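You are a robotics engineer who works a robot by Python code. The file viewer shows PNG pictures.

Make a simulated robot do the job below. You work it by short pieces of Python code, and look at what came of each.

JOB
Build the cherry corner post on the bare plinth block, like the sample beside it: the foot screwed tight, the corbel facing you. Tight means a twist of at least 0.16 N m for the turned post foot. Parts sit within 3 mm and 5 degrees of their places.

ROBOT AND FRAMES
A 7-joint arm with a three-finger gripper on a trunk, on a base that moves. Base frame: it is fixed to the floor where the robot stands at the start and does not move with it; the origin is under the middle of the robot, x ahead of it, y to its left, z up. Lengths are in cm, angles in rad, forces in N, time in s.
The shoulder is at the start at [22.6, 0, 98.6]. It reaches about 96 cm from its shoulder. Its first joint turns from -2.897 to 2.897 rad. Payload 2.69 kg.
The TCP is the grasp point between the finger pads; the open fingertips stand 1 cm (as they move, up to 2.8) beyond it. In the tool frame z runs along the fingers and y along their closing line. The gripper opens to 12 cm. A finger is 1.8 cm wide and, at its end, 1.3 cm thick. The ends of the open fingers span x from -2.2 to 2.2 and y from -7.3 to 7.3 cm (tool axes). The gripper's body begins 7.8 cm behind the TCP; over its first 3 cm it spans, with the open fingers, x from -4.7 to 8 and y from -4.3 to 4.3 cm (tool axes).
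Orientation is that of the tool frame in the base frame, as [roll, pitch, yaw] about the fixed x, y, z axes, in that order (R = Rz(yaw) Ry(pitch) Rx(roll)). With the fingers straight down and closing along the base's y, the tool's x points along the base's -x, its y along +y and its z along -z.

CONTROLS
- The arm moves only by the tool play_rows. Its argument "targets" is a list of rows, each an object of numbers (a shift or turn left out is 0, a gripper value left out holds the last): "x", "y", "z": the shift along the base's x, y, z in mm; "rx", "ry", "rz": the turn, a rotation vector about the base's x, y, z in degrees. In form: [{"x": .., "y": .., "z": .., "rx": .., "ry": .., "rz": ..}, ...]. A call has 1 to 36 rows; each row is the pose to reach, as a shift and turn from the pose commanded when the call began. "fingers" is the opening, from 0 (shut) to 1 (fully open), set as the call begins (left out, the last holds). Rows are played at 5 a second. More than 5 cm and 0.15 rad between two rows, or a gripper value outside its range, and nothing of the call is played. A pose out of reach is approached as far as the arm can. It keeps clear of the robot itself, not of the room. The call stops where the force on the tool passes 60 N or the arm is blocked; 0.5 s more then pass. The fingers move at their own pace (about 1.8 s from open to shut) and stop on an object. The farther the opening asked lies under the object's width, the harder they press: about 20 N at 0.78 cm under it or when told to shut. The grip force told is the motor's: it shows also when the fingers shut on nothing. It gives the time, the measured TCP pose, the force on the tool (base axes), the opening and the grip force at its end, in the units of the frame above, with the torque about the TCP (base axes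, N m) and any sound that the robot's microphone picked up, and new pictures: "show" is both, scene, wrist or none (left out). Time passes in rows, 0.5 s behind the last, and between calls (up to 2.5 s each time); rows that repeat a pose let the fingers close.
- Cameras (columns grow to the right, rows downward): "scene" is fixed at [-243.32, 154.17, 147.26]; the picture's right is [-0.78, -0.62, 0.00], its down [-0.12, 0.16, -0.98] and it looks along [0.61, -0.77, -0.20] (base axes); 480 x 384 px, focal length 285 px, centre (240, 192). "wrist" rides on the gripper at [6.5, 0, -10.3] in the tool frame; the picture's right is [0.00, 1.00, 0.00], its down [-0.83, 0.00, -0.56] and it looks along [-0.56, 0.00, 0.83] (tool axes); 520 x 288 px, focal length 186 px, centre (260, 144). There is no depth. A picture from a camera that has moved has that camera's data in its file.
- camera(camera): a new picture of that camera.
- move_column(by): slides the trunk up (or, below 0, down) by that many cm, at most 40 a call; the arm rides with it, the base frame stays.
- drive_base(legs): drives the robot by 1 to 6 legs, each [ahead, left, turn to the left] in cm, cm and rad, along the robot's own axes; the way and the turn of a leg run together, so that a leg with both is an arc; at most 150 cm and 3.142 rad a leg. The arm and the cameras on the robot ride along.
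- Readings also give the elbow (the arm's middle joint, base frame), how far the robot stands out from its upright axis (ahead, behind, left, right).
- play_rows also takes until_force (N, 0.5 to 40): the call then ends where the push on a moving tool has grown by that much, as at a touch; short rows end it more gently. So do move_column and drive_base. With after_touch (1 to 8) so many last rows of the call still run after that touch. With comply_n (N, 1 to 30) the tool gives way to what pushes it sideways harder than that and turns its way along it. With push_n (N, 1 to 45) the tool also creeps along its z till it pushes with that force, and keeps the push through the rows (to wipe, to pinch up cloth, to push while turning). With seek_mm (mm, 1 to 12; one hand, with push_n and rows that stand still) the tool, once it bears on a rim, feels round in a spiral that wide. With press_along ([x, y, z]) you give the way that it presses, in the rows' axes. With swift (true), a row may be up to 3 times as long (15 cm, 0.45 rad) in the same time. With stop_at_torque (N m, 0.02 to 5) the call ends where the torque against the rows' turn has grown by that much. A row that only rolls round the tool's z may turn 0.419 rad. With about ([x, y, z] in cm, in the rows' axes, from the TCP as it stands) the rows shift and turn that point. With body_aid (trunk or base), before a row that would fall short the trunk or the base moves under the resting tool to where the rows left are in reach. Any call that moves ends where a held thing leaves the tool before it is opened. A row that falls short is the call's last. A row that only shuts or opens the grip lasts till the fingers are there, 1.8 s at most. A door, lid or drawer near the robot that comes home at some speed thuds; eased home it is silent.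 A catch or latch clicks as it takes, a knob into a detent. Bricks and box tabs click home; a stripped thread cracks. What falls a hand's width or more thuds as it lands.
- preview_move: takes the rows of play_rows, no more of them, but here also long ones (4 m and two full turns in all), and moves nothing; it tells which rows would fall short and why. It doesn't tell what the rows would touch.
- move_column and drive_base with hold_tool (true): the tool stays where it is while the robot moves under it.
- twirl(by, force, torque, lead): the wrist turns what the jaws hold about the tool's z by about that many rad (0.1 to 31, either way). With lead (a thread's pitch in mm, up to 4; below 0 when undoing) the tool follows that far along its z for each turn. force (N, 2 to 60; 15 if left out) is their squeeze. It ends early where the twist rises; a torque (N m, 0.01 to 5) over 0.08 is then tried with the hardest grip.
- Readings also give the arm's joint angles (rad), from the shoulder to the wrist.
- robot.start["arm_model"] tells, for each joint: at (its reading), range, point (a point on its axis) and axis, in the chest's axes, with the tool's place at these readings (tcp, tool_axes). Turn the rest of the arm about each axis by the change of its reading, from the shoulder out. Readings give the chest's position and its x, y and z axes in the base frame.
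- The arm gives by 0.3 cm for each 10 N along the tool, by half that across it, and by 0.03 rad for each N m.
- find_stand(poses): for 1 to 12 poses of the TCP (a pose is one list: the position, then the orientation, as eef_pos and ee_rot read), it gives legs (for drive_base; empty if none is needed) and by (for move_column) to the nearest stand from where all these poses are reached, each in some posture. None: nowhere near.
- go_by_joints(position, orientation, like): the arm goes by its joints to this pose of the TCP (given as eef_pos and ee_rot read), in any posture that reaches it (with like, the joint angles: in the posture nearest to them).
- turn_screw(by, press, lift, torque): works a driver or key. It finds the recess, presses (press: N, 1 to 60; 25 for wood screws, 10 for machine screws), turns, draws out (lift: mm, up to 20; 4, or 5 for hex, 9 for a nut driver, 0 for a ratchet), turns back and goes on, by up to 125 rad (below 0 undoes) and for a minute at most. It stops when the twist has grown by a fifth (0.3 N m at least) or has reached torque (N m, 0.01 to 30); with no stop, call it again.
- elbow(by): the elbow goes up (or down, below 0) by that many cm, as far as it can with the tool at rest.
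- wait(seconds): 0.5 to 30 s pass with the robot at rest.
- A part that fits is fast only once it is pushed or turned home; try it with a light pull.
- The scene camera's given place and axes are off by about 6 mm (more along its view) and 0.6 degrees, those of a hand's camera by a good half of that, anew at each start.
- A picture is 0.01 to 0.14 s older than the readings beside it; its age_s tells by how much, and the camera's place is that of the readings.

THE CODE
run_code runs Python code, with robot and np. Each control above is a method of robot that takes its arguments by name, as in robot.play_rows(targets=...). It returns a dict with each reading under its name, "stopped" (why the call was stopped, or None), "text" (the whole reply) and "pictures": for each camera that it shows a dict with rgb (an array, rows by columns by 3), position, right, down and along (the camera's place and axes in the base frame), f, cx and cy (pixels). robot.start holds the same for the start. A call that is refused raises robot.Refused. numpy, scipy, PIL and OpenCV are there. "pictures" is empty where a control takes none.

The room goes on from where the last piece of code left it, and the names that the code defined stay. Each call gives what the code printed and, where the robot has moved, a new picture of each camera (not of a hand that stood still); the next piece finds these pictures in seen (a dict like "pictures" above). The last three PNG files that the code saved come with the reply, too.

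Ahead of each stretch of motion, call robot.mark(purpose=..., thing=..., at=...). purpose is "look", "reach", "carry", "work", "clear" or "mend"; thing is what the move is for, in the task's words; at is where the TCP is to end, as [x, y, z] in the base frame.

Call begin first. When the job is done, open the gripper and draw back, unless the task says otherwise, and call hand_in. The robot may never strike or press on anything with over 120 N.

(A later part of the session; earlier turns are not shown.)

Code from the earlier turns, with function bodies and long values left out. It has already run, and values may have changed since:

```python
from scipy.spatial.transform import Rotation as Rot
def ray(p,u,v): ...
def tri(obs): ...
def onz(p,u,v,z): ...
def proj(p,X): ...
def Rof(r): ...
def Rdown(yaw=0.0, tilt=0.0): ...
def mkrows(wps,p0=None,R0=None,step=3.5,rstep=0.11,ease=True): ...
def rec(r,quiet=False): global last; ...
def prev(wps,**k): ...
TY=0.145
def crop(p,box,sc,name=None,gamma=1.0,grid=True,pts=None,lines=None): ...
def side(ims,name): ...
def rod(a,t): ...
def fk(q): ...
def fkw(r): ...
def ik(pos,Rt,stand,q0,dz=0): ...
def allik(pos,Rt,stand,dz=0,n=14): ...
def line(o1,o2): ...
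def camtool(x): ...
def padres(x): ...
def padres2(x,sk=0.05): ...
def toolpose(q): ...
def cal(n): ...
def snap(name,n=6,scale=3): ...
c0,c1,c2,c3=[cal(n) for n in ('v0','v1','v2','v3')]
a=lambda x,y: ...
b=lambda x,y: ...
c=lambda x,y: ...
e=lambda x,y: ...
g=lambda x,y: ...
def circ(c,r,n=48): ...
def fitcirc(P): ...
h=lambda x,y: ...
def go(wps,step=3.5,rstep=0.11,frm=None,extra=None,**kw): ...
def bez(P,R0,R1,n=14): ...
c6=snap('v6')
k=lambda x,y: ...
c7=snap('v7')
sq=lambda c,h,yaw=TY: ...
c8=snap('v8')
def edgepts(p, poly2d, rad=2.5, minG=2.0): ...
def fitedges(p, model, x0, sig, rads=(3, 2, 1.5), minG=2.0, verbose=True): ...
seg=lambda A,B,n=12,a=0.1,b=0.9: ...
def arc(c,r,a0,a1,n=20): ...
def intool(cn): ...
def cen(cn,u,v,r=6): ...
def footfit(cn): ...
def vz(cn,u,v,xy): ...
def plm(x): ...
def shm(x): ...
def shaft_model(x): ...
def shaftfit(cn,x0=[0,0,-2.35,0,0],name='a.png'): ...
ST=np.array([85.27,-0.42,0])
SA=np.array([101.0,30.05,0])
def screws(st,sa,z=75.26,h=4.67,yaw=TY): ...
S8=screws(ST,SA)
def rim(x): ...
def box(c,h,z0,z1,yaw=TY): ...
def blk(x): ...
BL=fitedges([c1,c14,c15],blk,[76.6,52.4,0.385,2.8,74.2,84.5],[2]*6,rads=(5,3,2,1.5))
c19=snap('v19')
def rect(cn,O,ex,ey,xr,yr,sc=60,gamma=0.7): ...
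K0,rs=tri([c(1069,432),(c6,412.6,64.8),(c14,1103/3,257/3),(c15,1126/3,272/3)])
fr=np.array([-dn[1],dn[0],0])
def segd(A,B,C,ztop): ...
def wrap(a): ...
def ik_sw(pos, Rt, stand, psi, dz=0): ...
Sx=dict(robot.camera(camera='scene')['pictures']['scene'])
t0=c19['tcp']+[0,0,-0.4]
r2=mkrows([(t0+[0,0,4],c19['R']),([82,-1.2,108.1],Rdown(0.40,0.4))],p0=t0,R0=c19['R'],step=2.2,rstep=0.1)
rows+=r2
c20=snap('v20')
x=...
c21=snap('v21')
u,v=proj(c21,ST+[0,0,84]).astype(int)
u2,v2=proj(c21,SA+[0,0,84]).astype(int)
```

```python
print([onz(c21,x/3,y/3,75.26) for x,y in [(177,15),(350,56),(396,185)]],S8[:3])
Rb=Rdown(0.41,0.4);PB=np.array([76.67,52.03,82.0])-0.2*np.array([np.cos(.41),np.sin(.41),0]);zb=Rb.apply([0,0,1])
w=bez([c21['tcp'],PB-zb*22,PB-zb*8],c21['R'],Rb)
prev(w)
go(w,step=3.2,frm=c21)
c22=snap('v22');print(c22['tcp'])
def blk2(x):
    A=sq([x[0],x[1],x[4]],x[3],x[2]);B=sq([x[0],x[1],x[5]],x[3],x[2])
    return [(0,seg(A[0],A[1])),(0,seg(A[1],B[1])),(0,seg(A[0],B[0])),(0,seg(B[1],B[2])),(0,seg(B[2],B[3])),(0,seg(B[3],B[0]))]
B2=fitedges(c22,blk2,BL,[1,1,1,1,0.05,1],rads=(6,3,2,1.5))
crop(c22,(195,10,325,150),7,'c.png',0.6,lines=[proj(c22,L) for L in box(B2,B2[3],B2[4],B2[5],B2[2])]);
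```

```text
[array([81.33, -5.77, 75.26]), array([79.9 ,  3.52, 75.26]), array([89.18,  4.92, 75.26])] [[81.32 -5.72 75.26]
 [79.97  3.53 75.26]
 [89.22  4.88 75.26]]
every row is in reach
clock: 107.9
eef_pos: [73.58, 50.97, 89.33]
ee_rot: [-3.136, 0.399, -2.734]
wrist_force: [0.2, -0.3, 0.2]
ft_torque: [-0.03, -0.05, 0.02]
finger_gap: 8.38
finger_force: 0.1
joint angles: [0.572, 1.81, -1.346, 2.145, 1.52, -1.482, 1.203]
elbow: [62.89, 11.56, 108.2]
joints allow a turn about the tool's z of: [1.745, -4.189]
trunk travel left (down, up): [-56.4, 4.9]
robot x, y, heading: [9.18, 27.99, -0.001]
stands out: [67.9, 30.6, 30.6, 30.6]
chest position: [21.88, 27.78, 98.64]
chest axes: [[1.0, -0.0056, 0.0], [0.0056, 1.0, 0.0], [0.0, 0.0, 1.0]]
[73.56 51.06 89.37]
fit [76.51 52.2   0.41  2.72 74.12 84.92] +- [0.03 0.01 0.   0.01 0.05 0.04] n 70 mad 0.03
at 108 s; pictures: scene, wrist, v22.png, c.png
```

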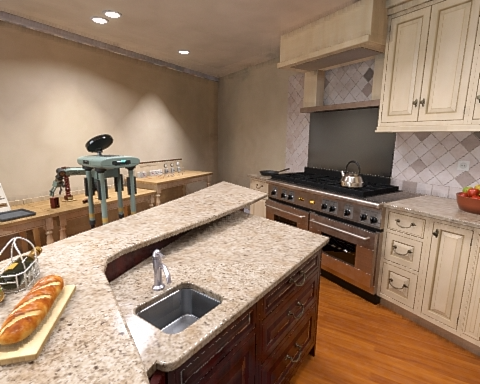

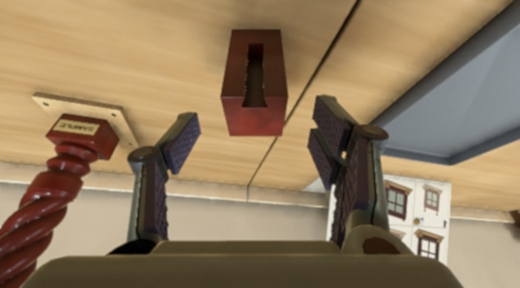

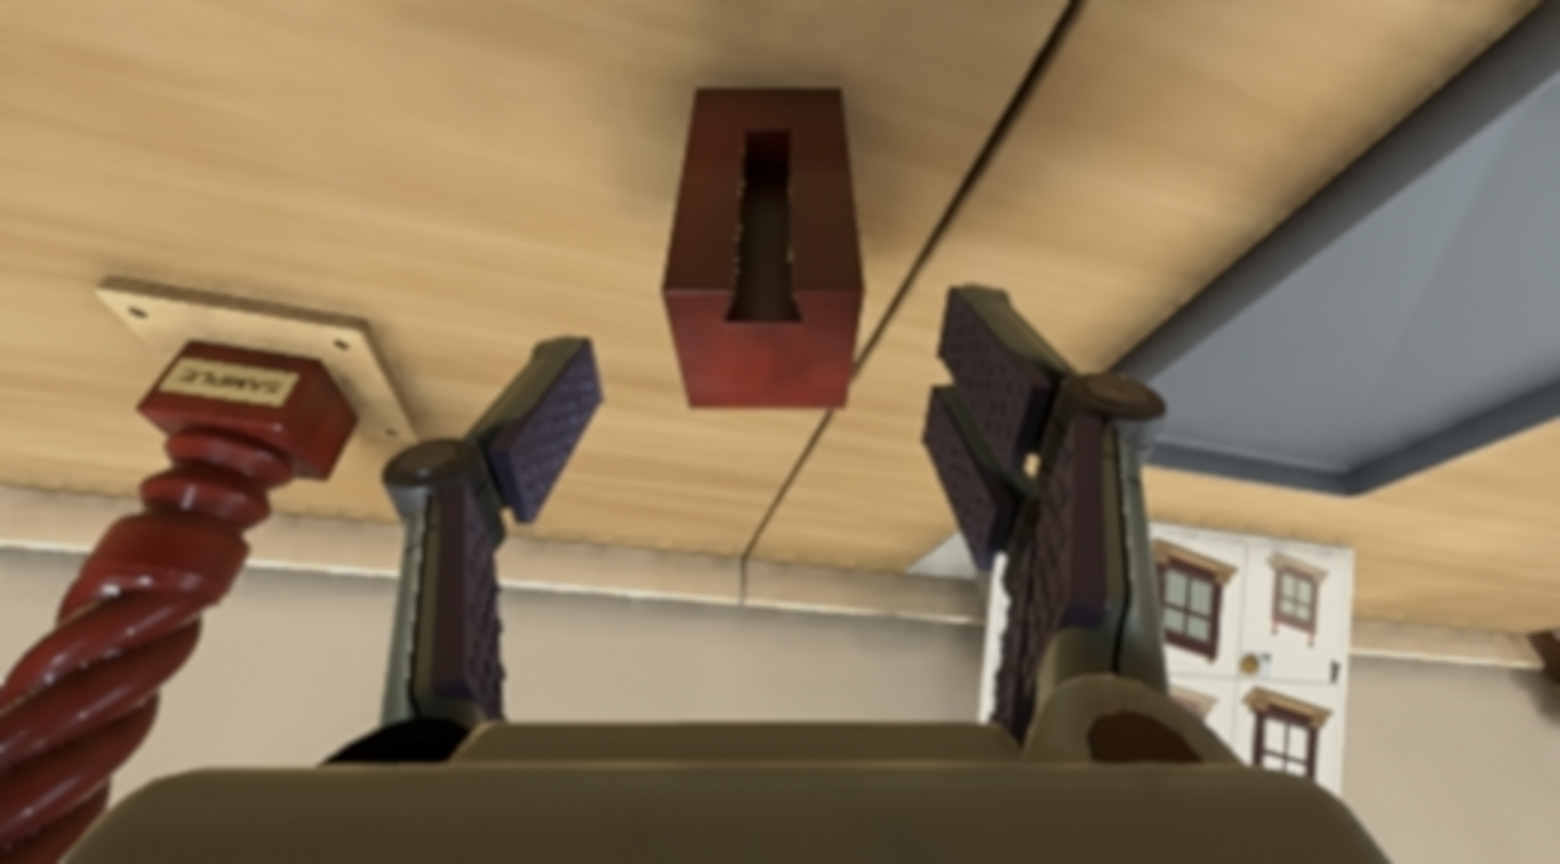

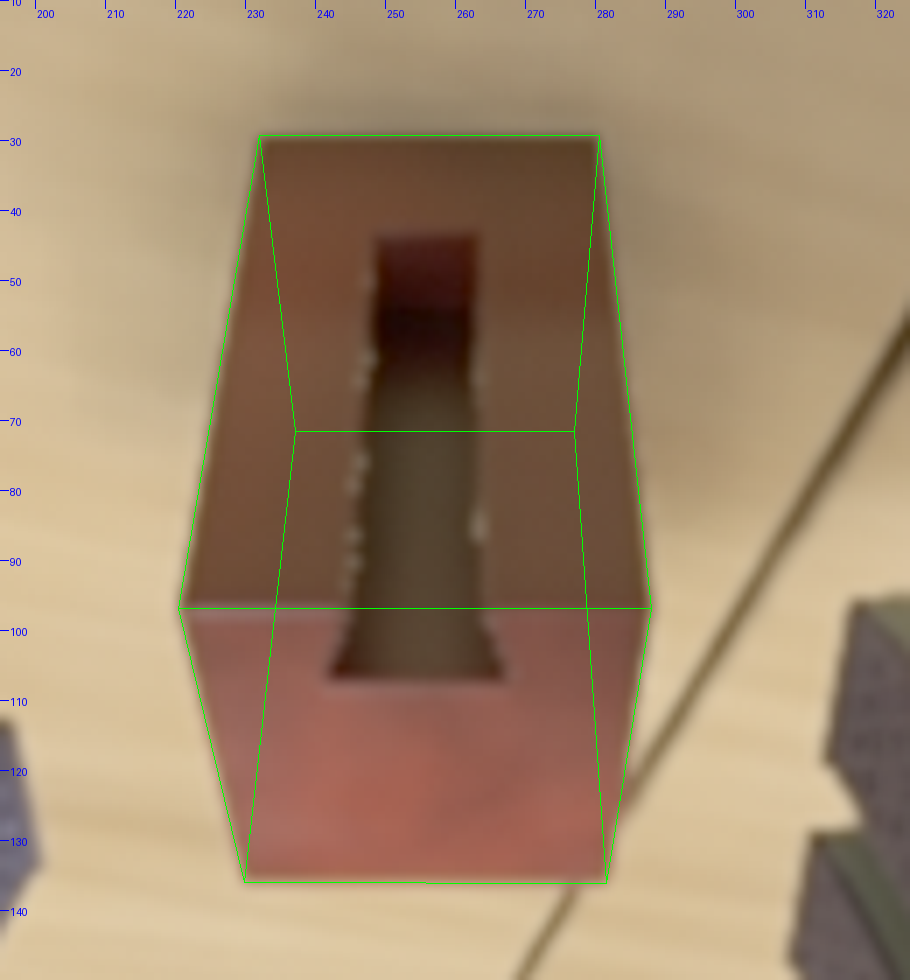

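```python
by=B2[2];print(by)
Rb=Rdown(by,0.4);PB=np.array([B2[0],B2[1],82.0])-0.2*np.array([np.cos(by),np.sin(by),0])
go([(PB,Rb)],step=2.0,frm=c22)
rec(robot.play_rows(targets=[{}],fingers=0.0))
c23=snap('v23');print(c23['tcp'])
HB=2.72
def boxpts(x):
    R=Rot.from_rotvec([x[4],x[5],0])*Rot.from_euler('z',x[3]);A=sq([0,0,0],HB,0);return R.apply(A)+x[:3],R.apply(A+[0,0,10.8])+x[:3]
def blk3(x):
    A,B=boxpts(x)
    return [(0,seg(A[0],A[1],a=0.03,b=0.97)),(0,seg(A[1],B[1],b=0.5)),(0,seg(A[0],B[0],b=0.6)),(0,seg(B[1],B[2],a=0.65,n=6)),(0,seg(B[2],B[3])),(0,seg(B[3],B[0],b=0.5,n=6)),(0,seg(B[0],B[1],a=0.04,b=0.3,n=6)),(0,seg(B[0],B[1],a=0.7,b=0.96,n=6))]
def blockfit(cn,x0,name='c.png',box_=(180,10,335,215)):
    x=fitedges(cn,blk3,x0,[1,1,1,.1,.1,.1],rads=(4,2,1.5));A,B=boxpts(x);print('   yaw, lean',x[3:].round(4).tolist())
    crop(cn,box_,5,name,0.6,lines=[proj(cn,L) for L in [A[:2],B,np.array([A[0],B[0]]),np.array([A[1],B[1]])]]);return x
B3=blockfit(c23,[B2[0],B2[1],74.12,by,0,0])
```

```text
0.41150203857333495
clock: 109.3
eef_pos: [76.36, 51.9, 82.09]
ee_rot: [3.137, 0.394, -2.728]
wrist_force: [-1.0, 0.5, 0.2]
ft_torque: [0.0, -0.02, -0.02]
finger_gap: 8.38
finger_force: 0.1
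joint angles: [0.539, 1.716, -1.513, 2.105, 1.361, -1.386, 1.185]
elbow: [63.91, 12.35, 103.97]
joints allow a turn about the tool's z of: [2.094, -4.189]
trunk travel left (down, up): [-56.4, 4.9]
robot x, y, heading: [9.18, 27.99, -0.001]
stands out: [70.6, 30.6, 30.7, 30.6]
chest position: [21.89, 27.78, 98.6]
chest axes: [[1.0, -0.0057, -0.0001], [0.0057, 1.0, 0.0], [0.0001, 0.0, 1.0]]
clock: 110.9
eef_pos: [76.36, 51.91, 82.14]
ee_rot: [3.134, 0.4, -2.727]
wrist_force: [0.3, 0.1, 0.9]
mean force: [-0.09, 0.31, 0.35]
ft_torque: [-0.04, -0.03, 0.01]
finger_gap: 5.59
finger_force: 20.0
joint angles: [0.543, 1.714, -1.511, 2.108, 1.354, -1.382, 1.187]
elbow: [63.9, 12.23, 104.17]
joints allow a turn about the tool's z of: [2.094, -4.189]
trunk travel left (down, up): [-56.4, 4.9]
robot x, y, heading: [9.18, 27.99, -0.001]
stands out: [70.2, 30.6, 30.6, 30.6]
chest position: [21.89, 27.78, 98.61]
chest axes: [[1.0, -0.0057, 0.0], [0.0057, 1.0, 0.0], [0.0, 0.0, 1.0]]
[76.31 51.94 82.13]
fit [76.56 52.05 74.18  0.41 -0.   -0.  ] +- [0.01 0.02 0.01 0.01 0.   0.  ] n 72 mad 0.1
   yaw, lean [0.4133, -0.0015, -0.0006]
at 111 s; pictures: scene, wrist, v23.png, c.png
```

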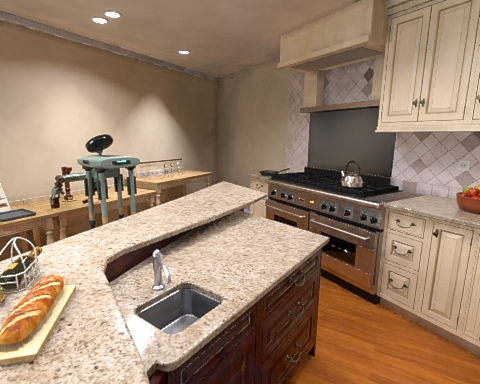

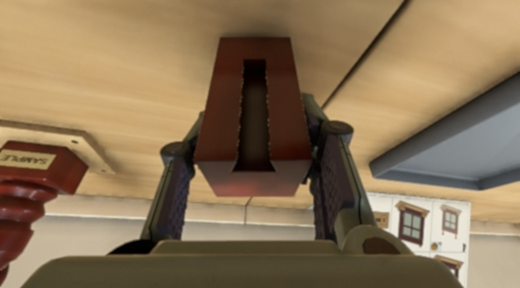

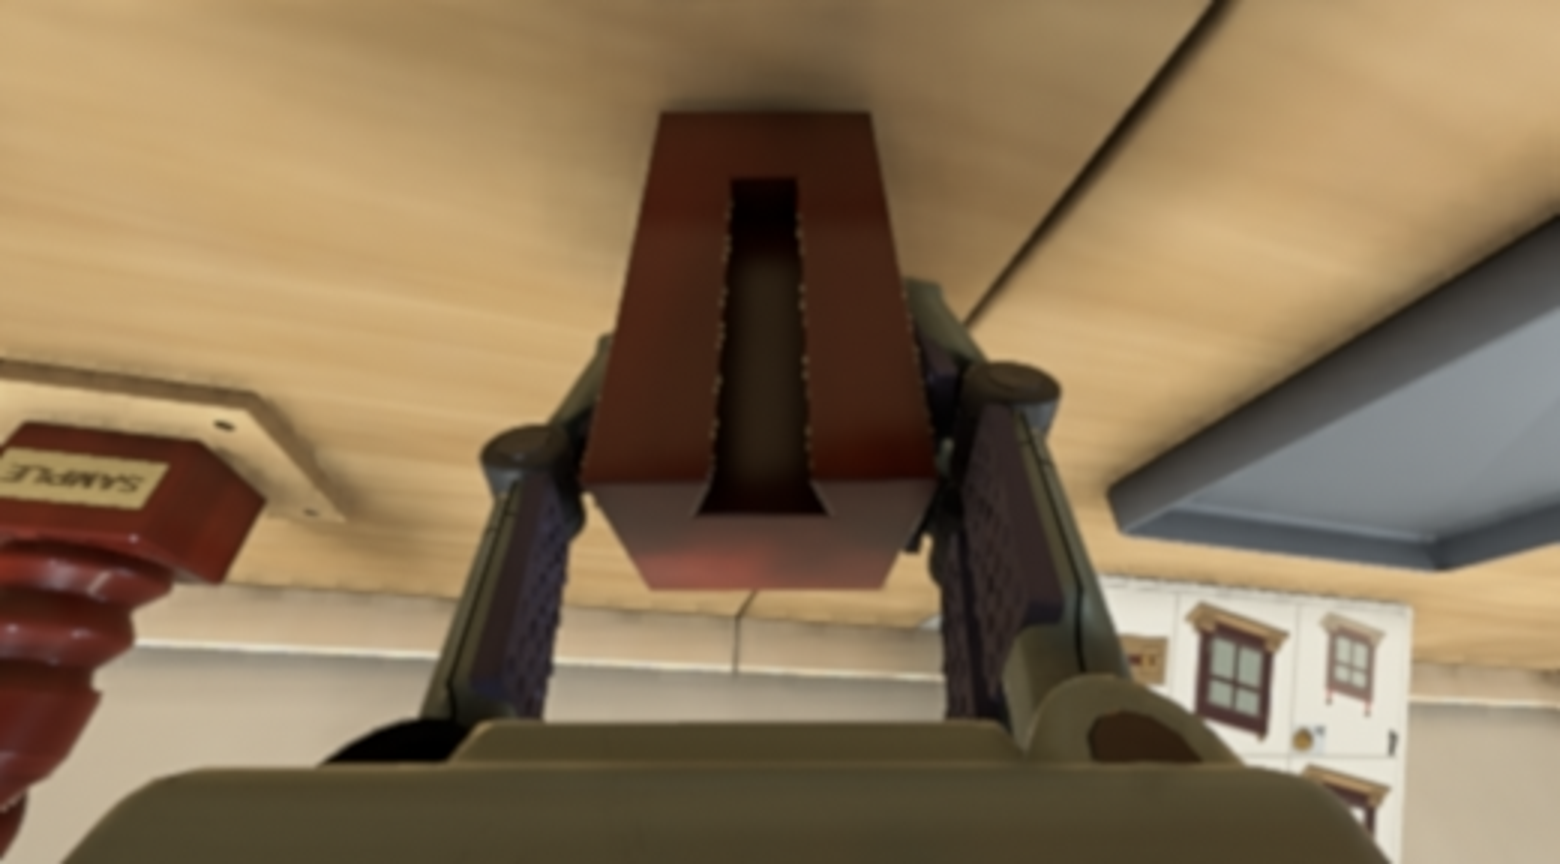

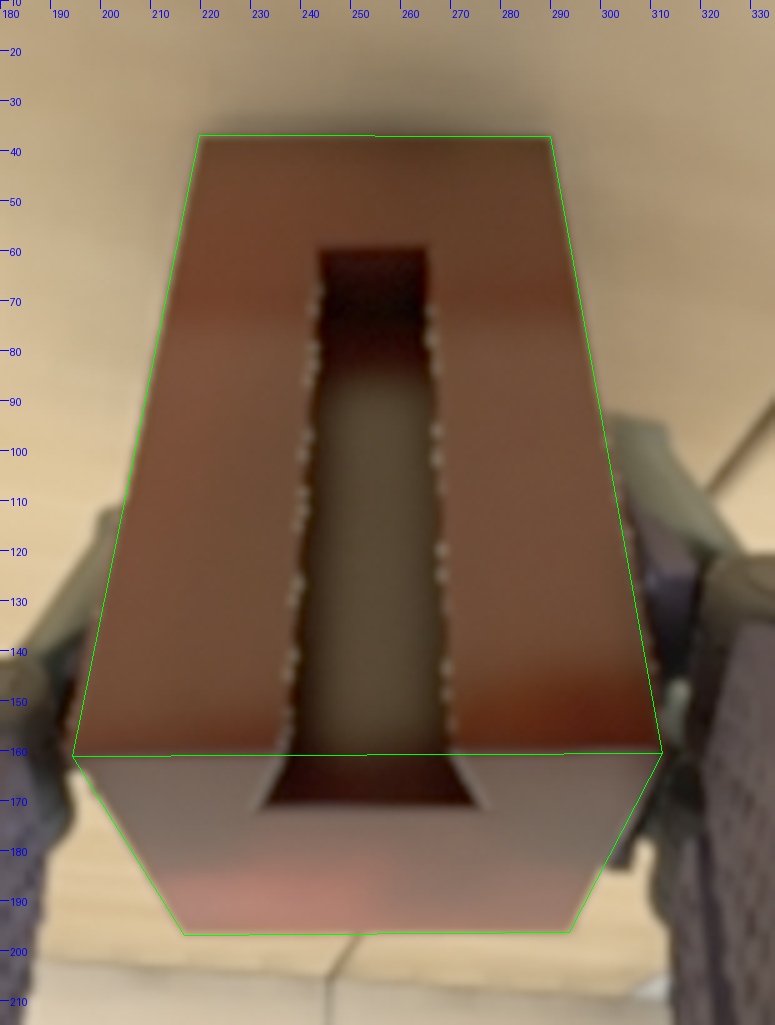

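```python
def objR(x): return Rot.from_rotvec([x[4],x[5],0])*Rot.from_euler('z',x[3])
bo=c23['R'].inv().apply(B3[:3]-c23['tcp']);bR=c23['R'].inv()*objR(B3)
def objx(P,R):
    z=R.apply([0,0,1]);le=np.array([-z[1],z[0],0]);yaw=(Rot.from_rotvec(le).inv()*R).as_rotvec()[2];return np.r_[P,yaw,le[:2]]
Rt=Rot.from_euler('z',TY)*bR.inv();Pt=np.array([85.2,-0.4,104.7])-Rt.apply(bo);print(Pt)
t0=c23['tcp']
w=bez([t0,t0+[-1,0,20],[70,22,117],Pt+[-4,4,5],Pt],c23['R'],Rt,20)
print(np.array([q[0] for q in w])[-9:])
prev(w,step=3.2)
robot.mark(purpose='carry',thing='slotted head block',at=(Pt-[0,0,3.5]).tolist())
go(w,step=3.2,frm=c23)
c24=snap('v24');print(c24['tcp'])
B4=blockfit(c24,objx(c24['tcp']+c24['R'].apply(bo),c24['R']*bR))
crop(c24,(205,0,305,60),12,'a.png',0.6,lines=[proj(c24,circ([85.2,-0.4,101.17],2.37)),proj(c24,circ([85.2,-0.4,101.17],0.8))]);
```

```text
[ 84.93  -0.46 112.65]
[[ 76.69  18.08 113.48]
 [ 77.55  14.68 114.29]
 [ 78.53  11.52 114.81]
 [ 79.61   8.63 115.06]
 [ 80.74   6.06 115.04]
 [ 81.88   3.84 114.78]
 [ 83.     2.   114.27]
 [ 84.04   0.56 113.56]
 [ 84.93  -0.46 112.65]]
every row is in reach
clock: 116.2
eef_pos: [84.97, -0.46, 112.49]
ee_rot: [3.138, 0.401, -2.991]
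wrist_force: [1.2, 0.0, -1.3]
ft_torque: [-0.01, 0.05, 0.0]
finger_gap: 5.59
finger_force: 19.5
joint angles: [1.164, 1.88, -0.958, 1.178, 1.67, -1.841, -0.007]
elbow: [47.61, -2.42, 111.73]
joints allow a turn about the tool's z of: [2.967, -2.967]
trunk travel left (down, up): [-56.4, 4.9]
robot x, y, heading: [9.18, 27.99, -0.001]
stands out: [78.5, 30.6, 30.6, 36.6]
chest position: [21.9, 27.78, 98.62]
chest axes: [[1.0, -0.0056, -0.0002], [0.0056, 1.0, 0.0], [0.0002, 0.0, 1.0]]
[ 85.01  -0.45 112.51]
fit [ 85.28  -0.43 104.55   0.15  -0.     0.  ] +- [0.01 0.02 0.01 0.01 0.   0.  ] n 72 mad 0.19
   yaw, lean [0.1475, -0.004, 0.0016]
at 116 s; pictures: scene, wrist, v24.png, c.png, a.png
```

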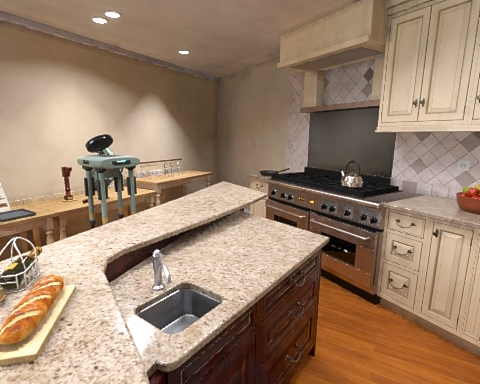

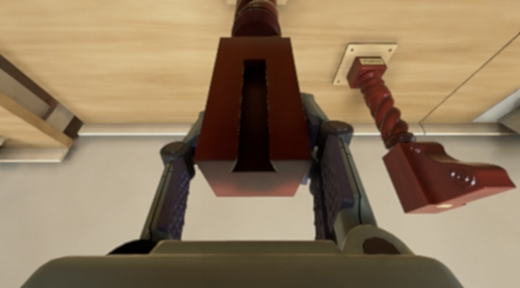

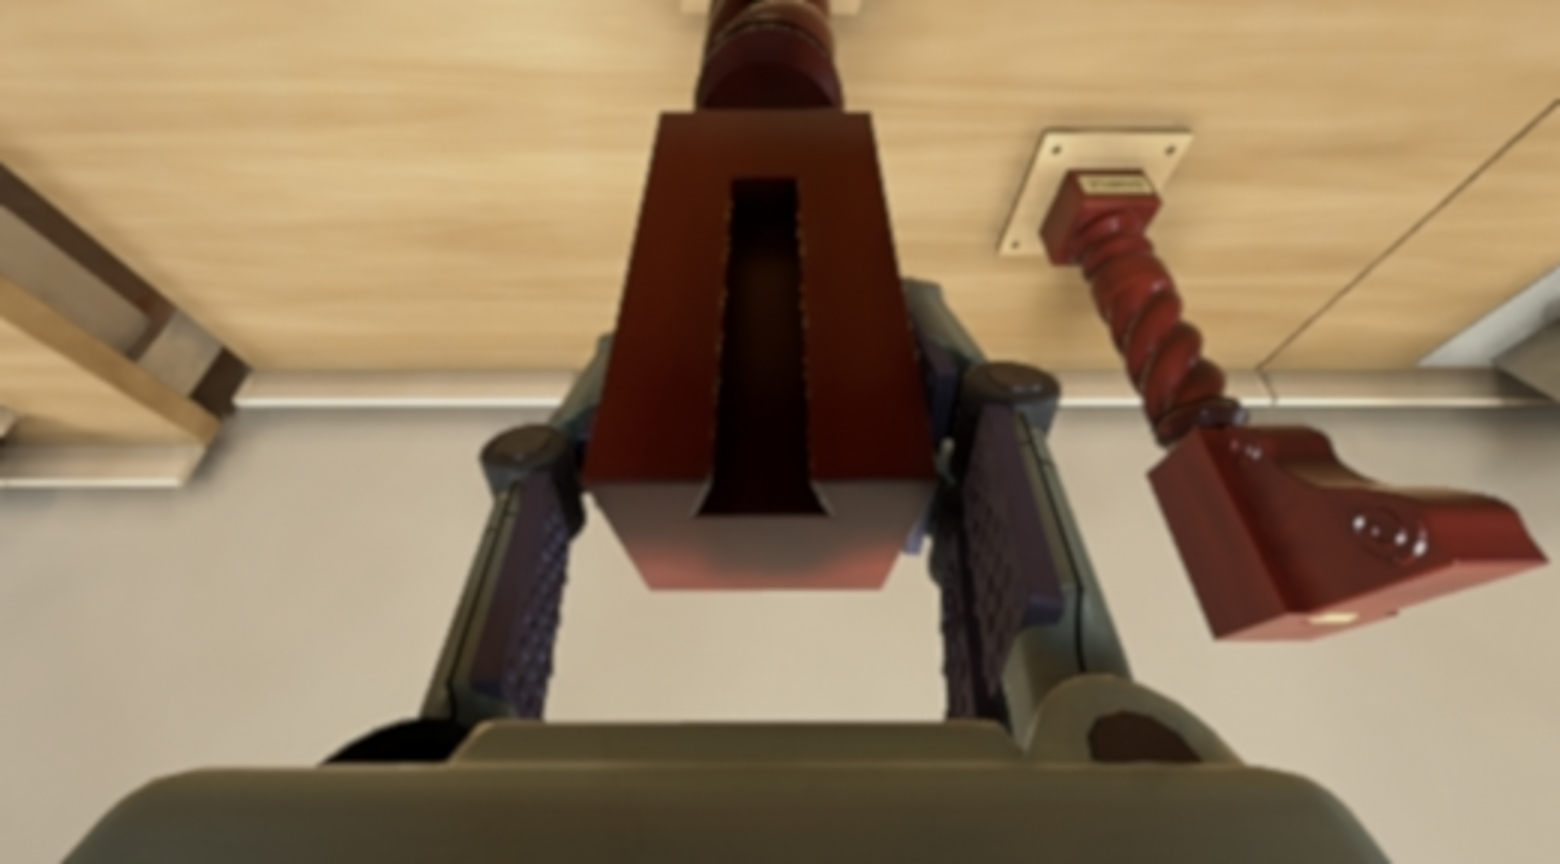

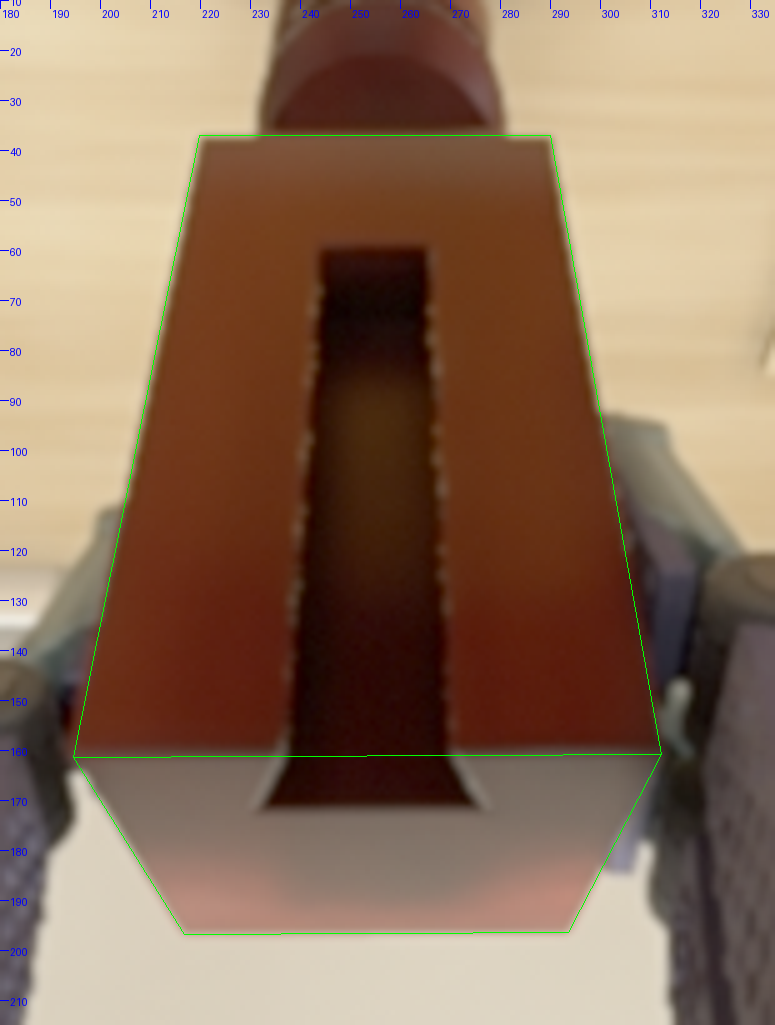

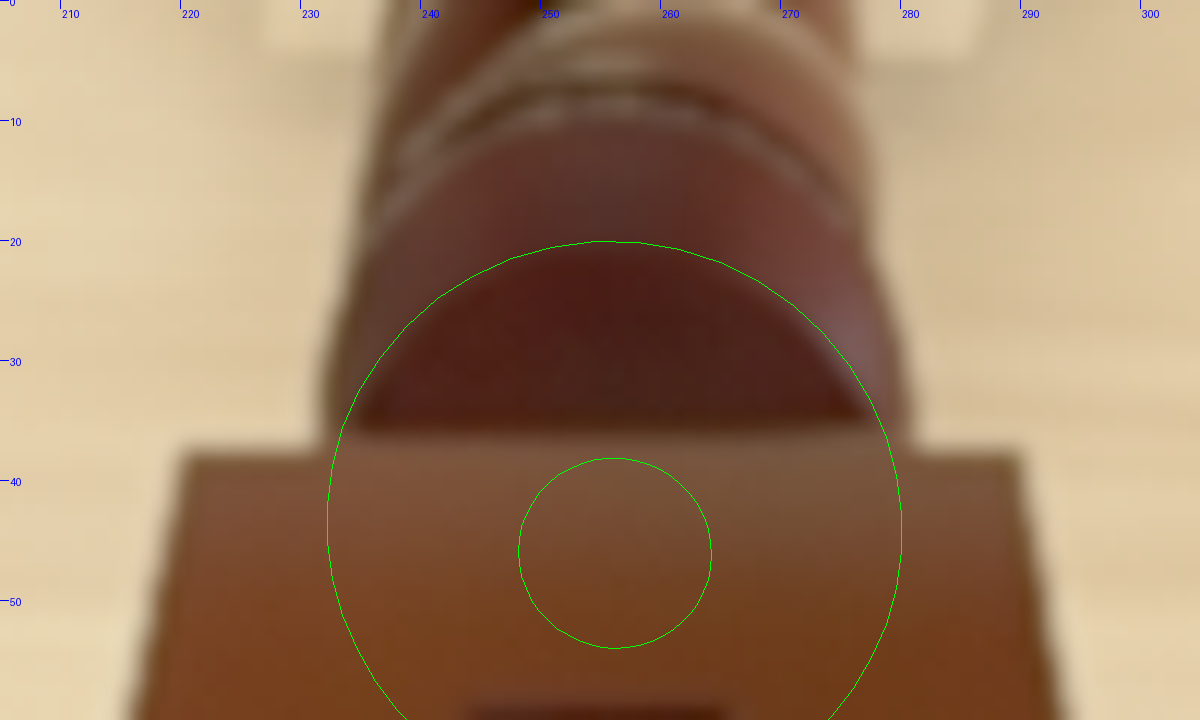

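```python
def shd(x):
    A=sq([x[0],x[1],x[3]],HB,x[2]);B=A+[0,0,10.8];f_=-np.array([np.cos(x[2]),np.sin(x[2]),0]);l_=np.array([-np.sin(x[2]),np.cos(x[2]),0]);m_=(B[0]+B[1])/2
    return [(0,seg(A[3],B[3])),(0,seg(A[3],A[0])),(0,seg(B[3],B[2])),(0,seg(B[3],B[0])),(0,seg(m_-1.75*l_,m_-1.75*l_+7*f_)),(0,seg(m_+1.75*l_,m_+1.75*l_+7*f_,a=0.3)),(0,seg(m_-1.75*l_+6.95*f_,m_+1.75*l_+6.95*f_)),(0,seg(m_+1.75*l_+6.95*f_,m_+1.75*l_+6.95*f_-[0,0,2],n=6))]
xh=fitedges(c24,shd,[101,30.05,TY,101.25],[1,1,.2,1],rads=(4,2,1.5));print('sample head yaw',xh[2])
crop(c24,(370,130,520,225),8,'b.png',0.6,lines=[proj(c24,L) for j,L in shd(xh)])
if abs(xh[2]-TY)<0.04:
    rows=[{'x':-0.2,'y':0.5,'z':-float(z)} for z in np.arange(4,41,3.0)]
    rec(robot.play_rows(targets=rows,until_force=6))
    c25=snap('v25');print(c25['tcp'])
    B5=blockfit(c25,objx(c25['tcp']+c25['R'].apply(bo),c25['R']*bR))
```

```text
fit [100.27  29.49   0.16 101.54] +- [0.08 0.09 0.01 0.03] n 88 mad 0.12
sample head yaw 0.15825364289297192
clock: 119.2
eef_pos: [84.87, -0.55, 109.31]
ee_rot: [3.136, 0.402, -2.993]
wrist_force: [0.9, -0.4, 1.1]
ft_torque: [0.02, -0.02, 0.03]
finger_gap: 5.59
finger_force: 19.5
joint angles: [1.199, 1.806, -0.96, 1.281, 1.644, -1.813, 0.028]
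elbow: [46.93, -3.44, 109.11]
joints allow a turn about the tool's z of: [2.967, -2.967]
trunk travel left (down, up): [-56.4, 4.9]
robot x, y, heading: [9.18, 27.99, -0.001]
stands out: [78.3, 30.6, 30.6, 37.5]
chest position: [21.88, 27.78, 98.62]
chest axes: [[1.0, -0.0056, 0.0], [0.0056, 1.0, 0.0], [0.0, 0.0, 1.0]]
stopped in row 13: the force on the tool changed by as much as was asked; the commanded pose now lies on the row's line, as far along as the tool got
[ 84.86  -0.46 109.24]
fit [ 85.14  -0.42 101.29   0.15  -0.    -0.  ] +- [0.01 0.02 0.01 0.01 0.   0.  ] n 71 mad 0.18
   yaw, lean [0.1456, -0.0024, -0.0007]
at 119 s; pictures: scene, wrist, b.png, v25.png, c.png
```

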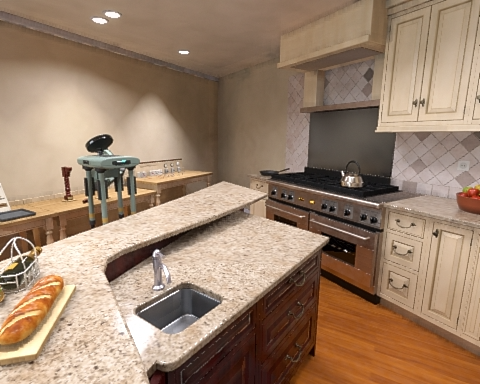

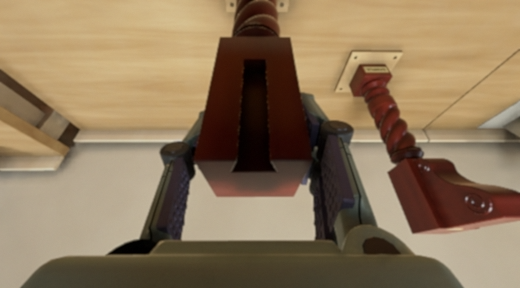

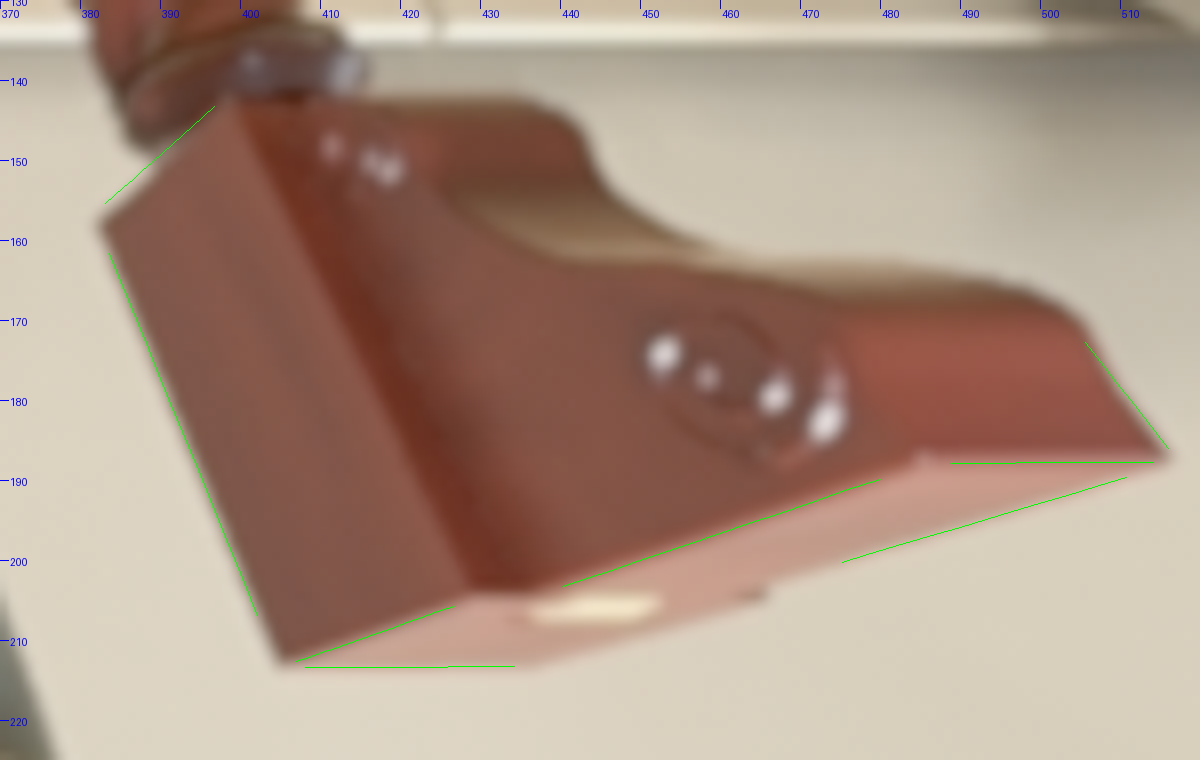

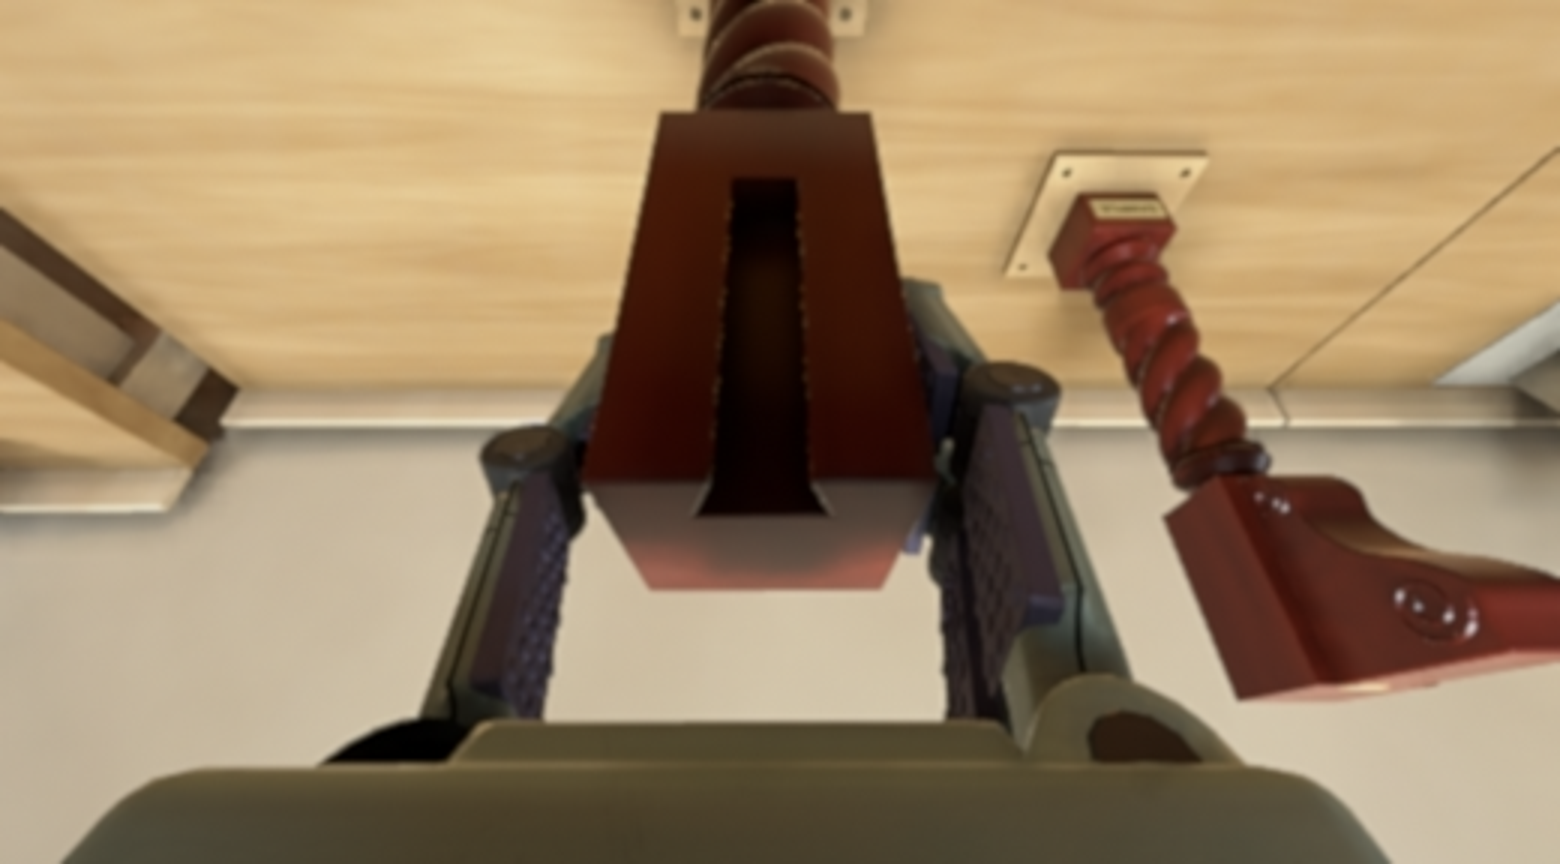

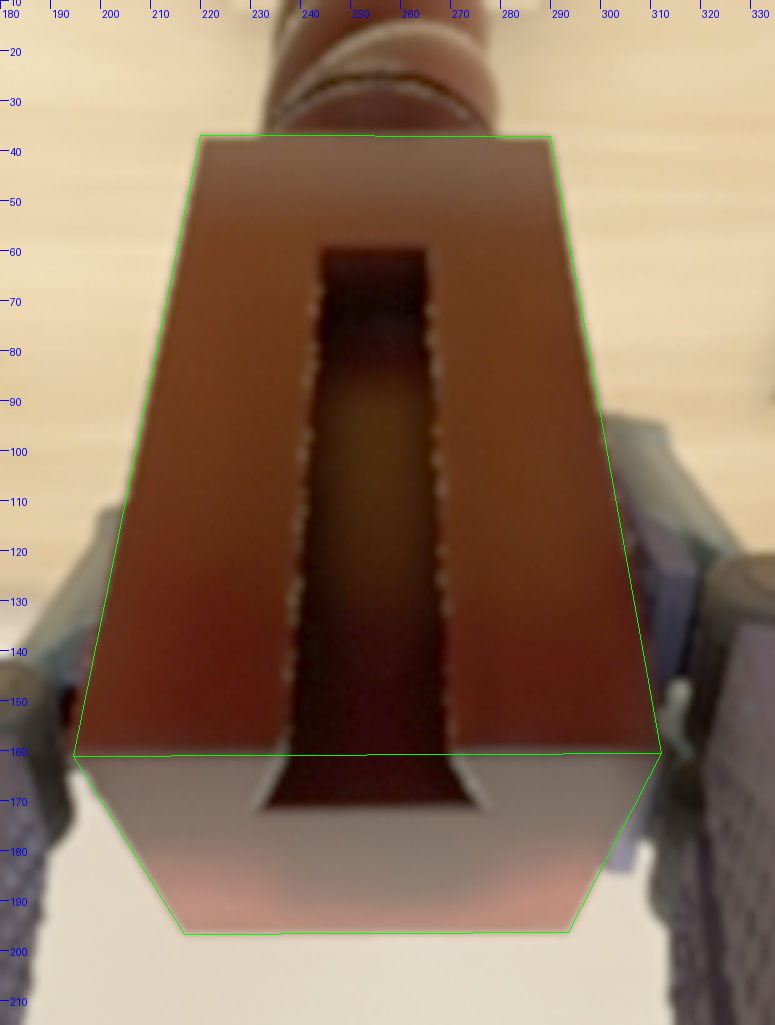

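```python
robot.mark(purpose='work',thing='slotted head block',at=[84.9,-0.45,109.1])
rows=[{'x':1.1*f,'y':0.15*f,'z':-6.5*f} for f in (0.33,0.66,1,1,1)]
rec(robot.play_rows(targets=rows))
c26=snap('v26');print(c26['tcp'])
B6=blockfit(c26,objx(c26['tcp']+c26['R'].apply(bo),c26['R']*bR))
```

```text
clock: 120.3
eef_pos: [84.92, -0.54, 109.3]
ee_rot: [3.138, 0.404, -2.993]
wrist_force: [-0.6, -0.7, 11.0]
mean force: [-1.03, -0.93, 11.64]
ft_torque: [0.02, 0.0, 0.03]
finger_gap: 5.59
finger_force: 20.0
joint angles: [1.196, 1.803, -0.96, 1.281, 1.641, -1.812, 0.026]
elbow: [47.11, -3.72, 108.99]
joints allow a turn about the tool's z of: [2.967, -2.967]
trunk travel left (down, up): [-56.4, 4.9]
robot x, y, heading: [9.18, 27.99, -0.001]
stands out: [78.4, 30.6, 30.6, 37.5]
chest position: [21.92, 27.61, 98.75]
chest axes: [[1.0, -0.0057, 0.001], [0.0057, 1.0, -0.0003], [-0.001, 0.0003, 1.0]]
[ 84.93  -0.57 109.24]
fit [ 85.21  -0.53 101.3    0.14  -0.     0.  ] +- [0.01 0.02 0.01 0.01 0.   0.  ] n 71 mad 0.17
   yaw, lean [0.1442, -0.0015, 0.0003]
at 120 s; pictures: scene, wrist, v26.png, c.png
```

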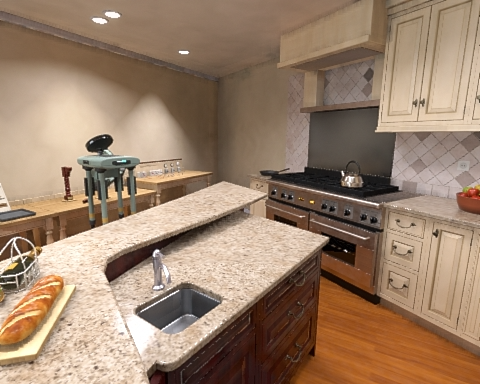

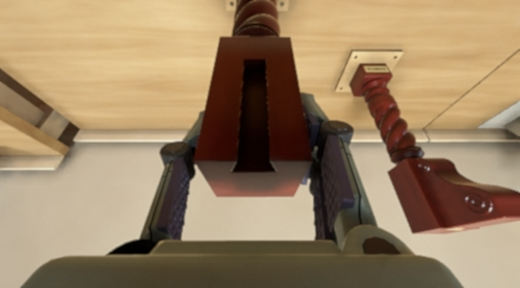

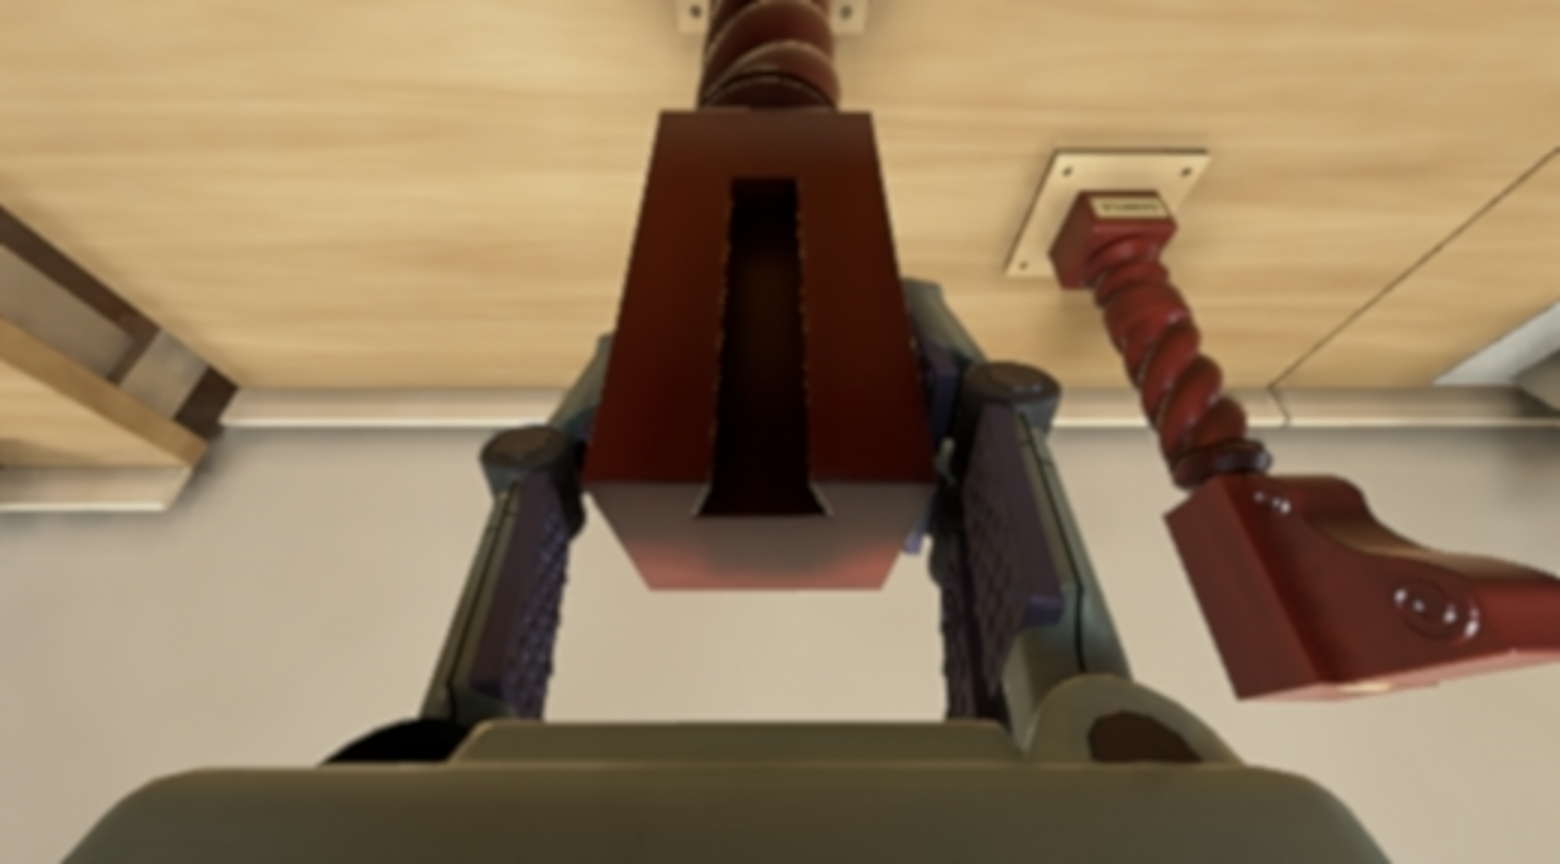

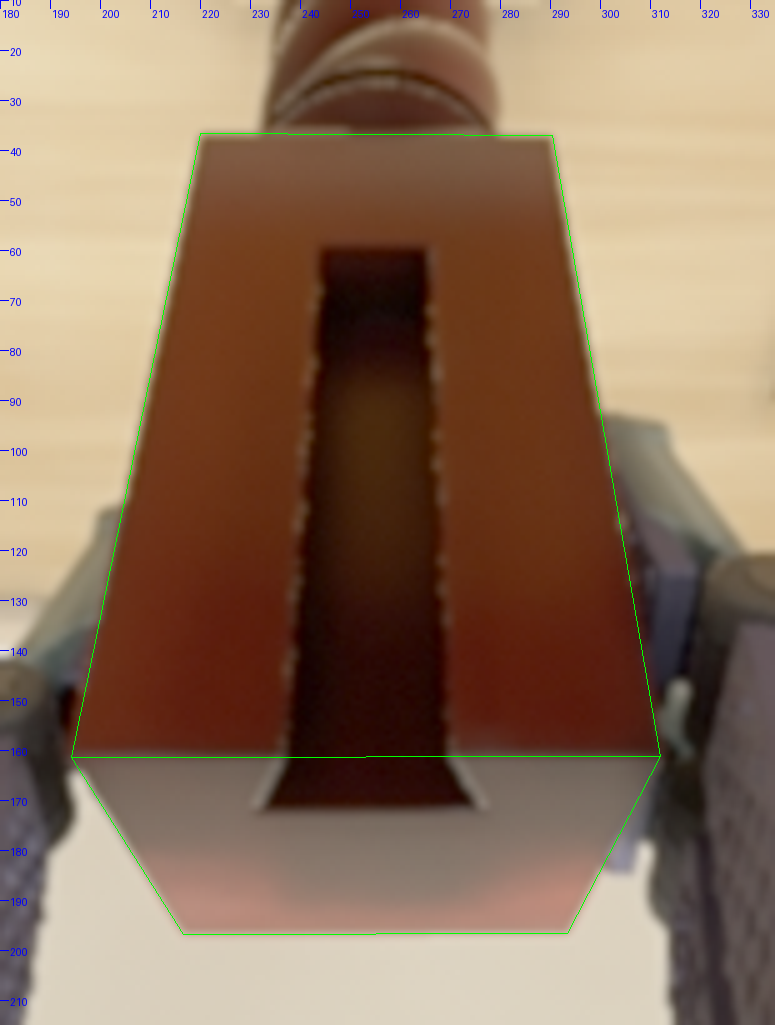

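```python
def shd2(x):
    A=sq([x[0],x[1],x[3]],x[5],x[2]);B=sq([x[0],x[1],x[4]],x[5],x[2]);o=[]
    for j in (0,1,2): o+=[(j,seg(A[3],B[3])),(j,seg(A[3],A[0],b=0.5)),(j,seg(B[3],B[2])),(j,seg(B[3],B[0]))]
    o+=[(3,seg(A[3],B[3],b=0.6)),(3,seg(A[3],A[0])),(4,seg(B[3],B[0])),(4,seg(B[3],A[3],b=0.22)),(5,seg(A[0],B[0],b=0.7)),(5,seg(A[1],B[1],b=0.7))]
    return o
xh=fitedges([c24,c25,c26,c1,c2,c21],shd2,[101,30.05,TY,101.25,112.05,2.72],[1,1,.2,1,1,1],rads=(3,2,1.5))
print('mine',B5[2],B5[2]+10.8)
A,B=boxpts(B3);Rq=objR(B3);O=(B[0]+B[1])/2
i1=rect(c23,O,Rq.apply([0,1,0]),Rq.apply([1,0,0]),(-3,3),(-0.5,3),110,0.6)
A2=sq([B2[0],B2[1],B2[5]],B2[3],B2[2]);i2=rect(c22,(A2[0]+A2[1])/2,Rq.apply([0,1,0]),Rq.apply([1,0,0]),(-3,3),(-0.5,3),110,0.6)
side([i1,i2],'a.png')
print('slot floor',vz(c23,254.5,59.3,O)[2]-B3[2])
O=K0-[0,0,1.75]
side([rect(cn,O,[0,0,1],-fr,(-2.5,2.5),(-1.5,2.5),90,0.8) for cn in (c6,c7,c8)],'b.png')
```

```text
fit [101.11  30.16   0.14 101.28 112.13   2.64] +- [0.04 0.03 0.01 0.03 0.01 0.02] n 209 mad 0.19
mine 101.29213598114205 112.09213598114205
slot floor 2.8937286499639896
at 120 s; pictures: a.png, b.png
```

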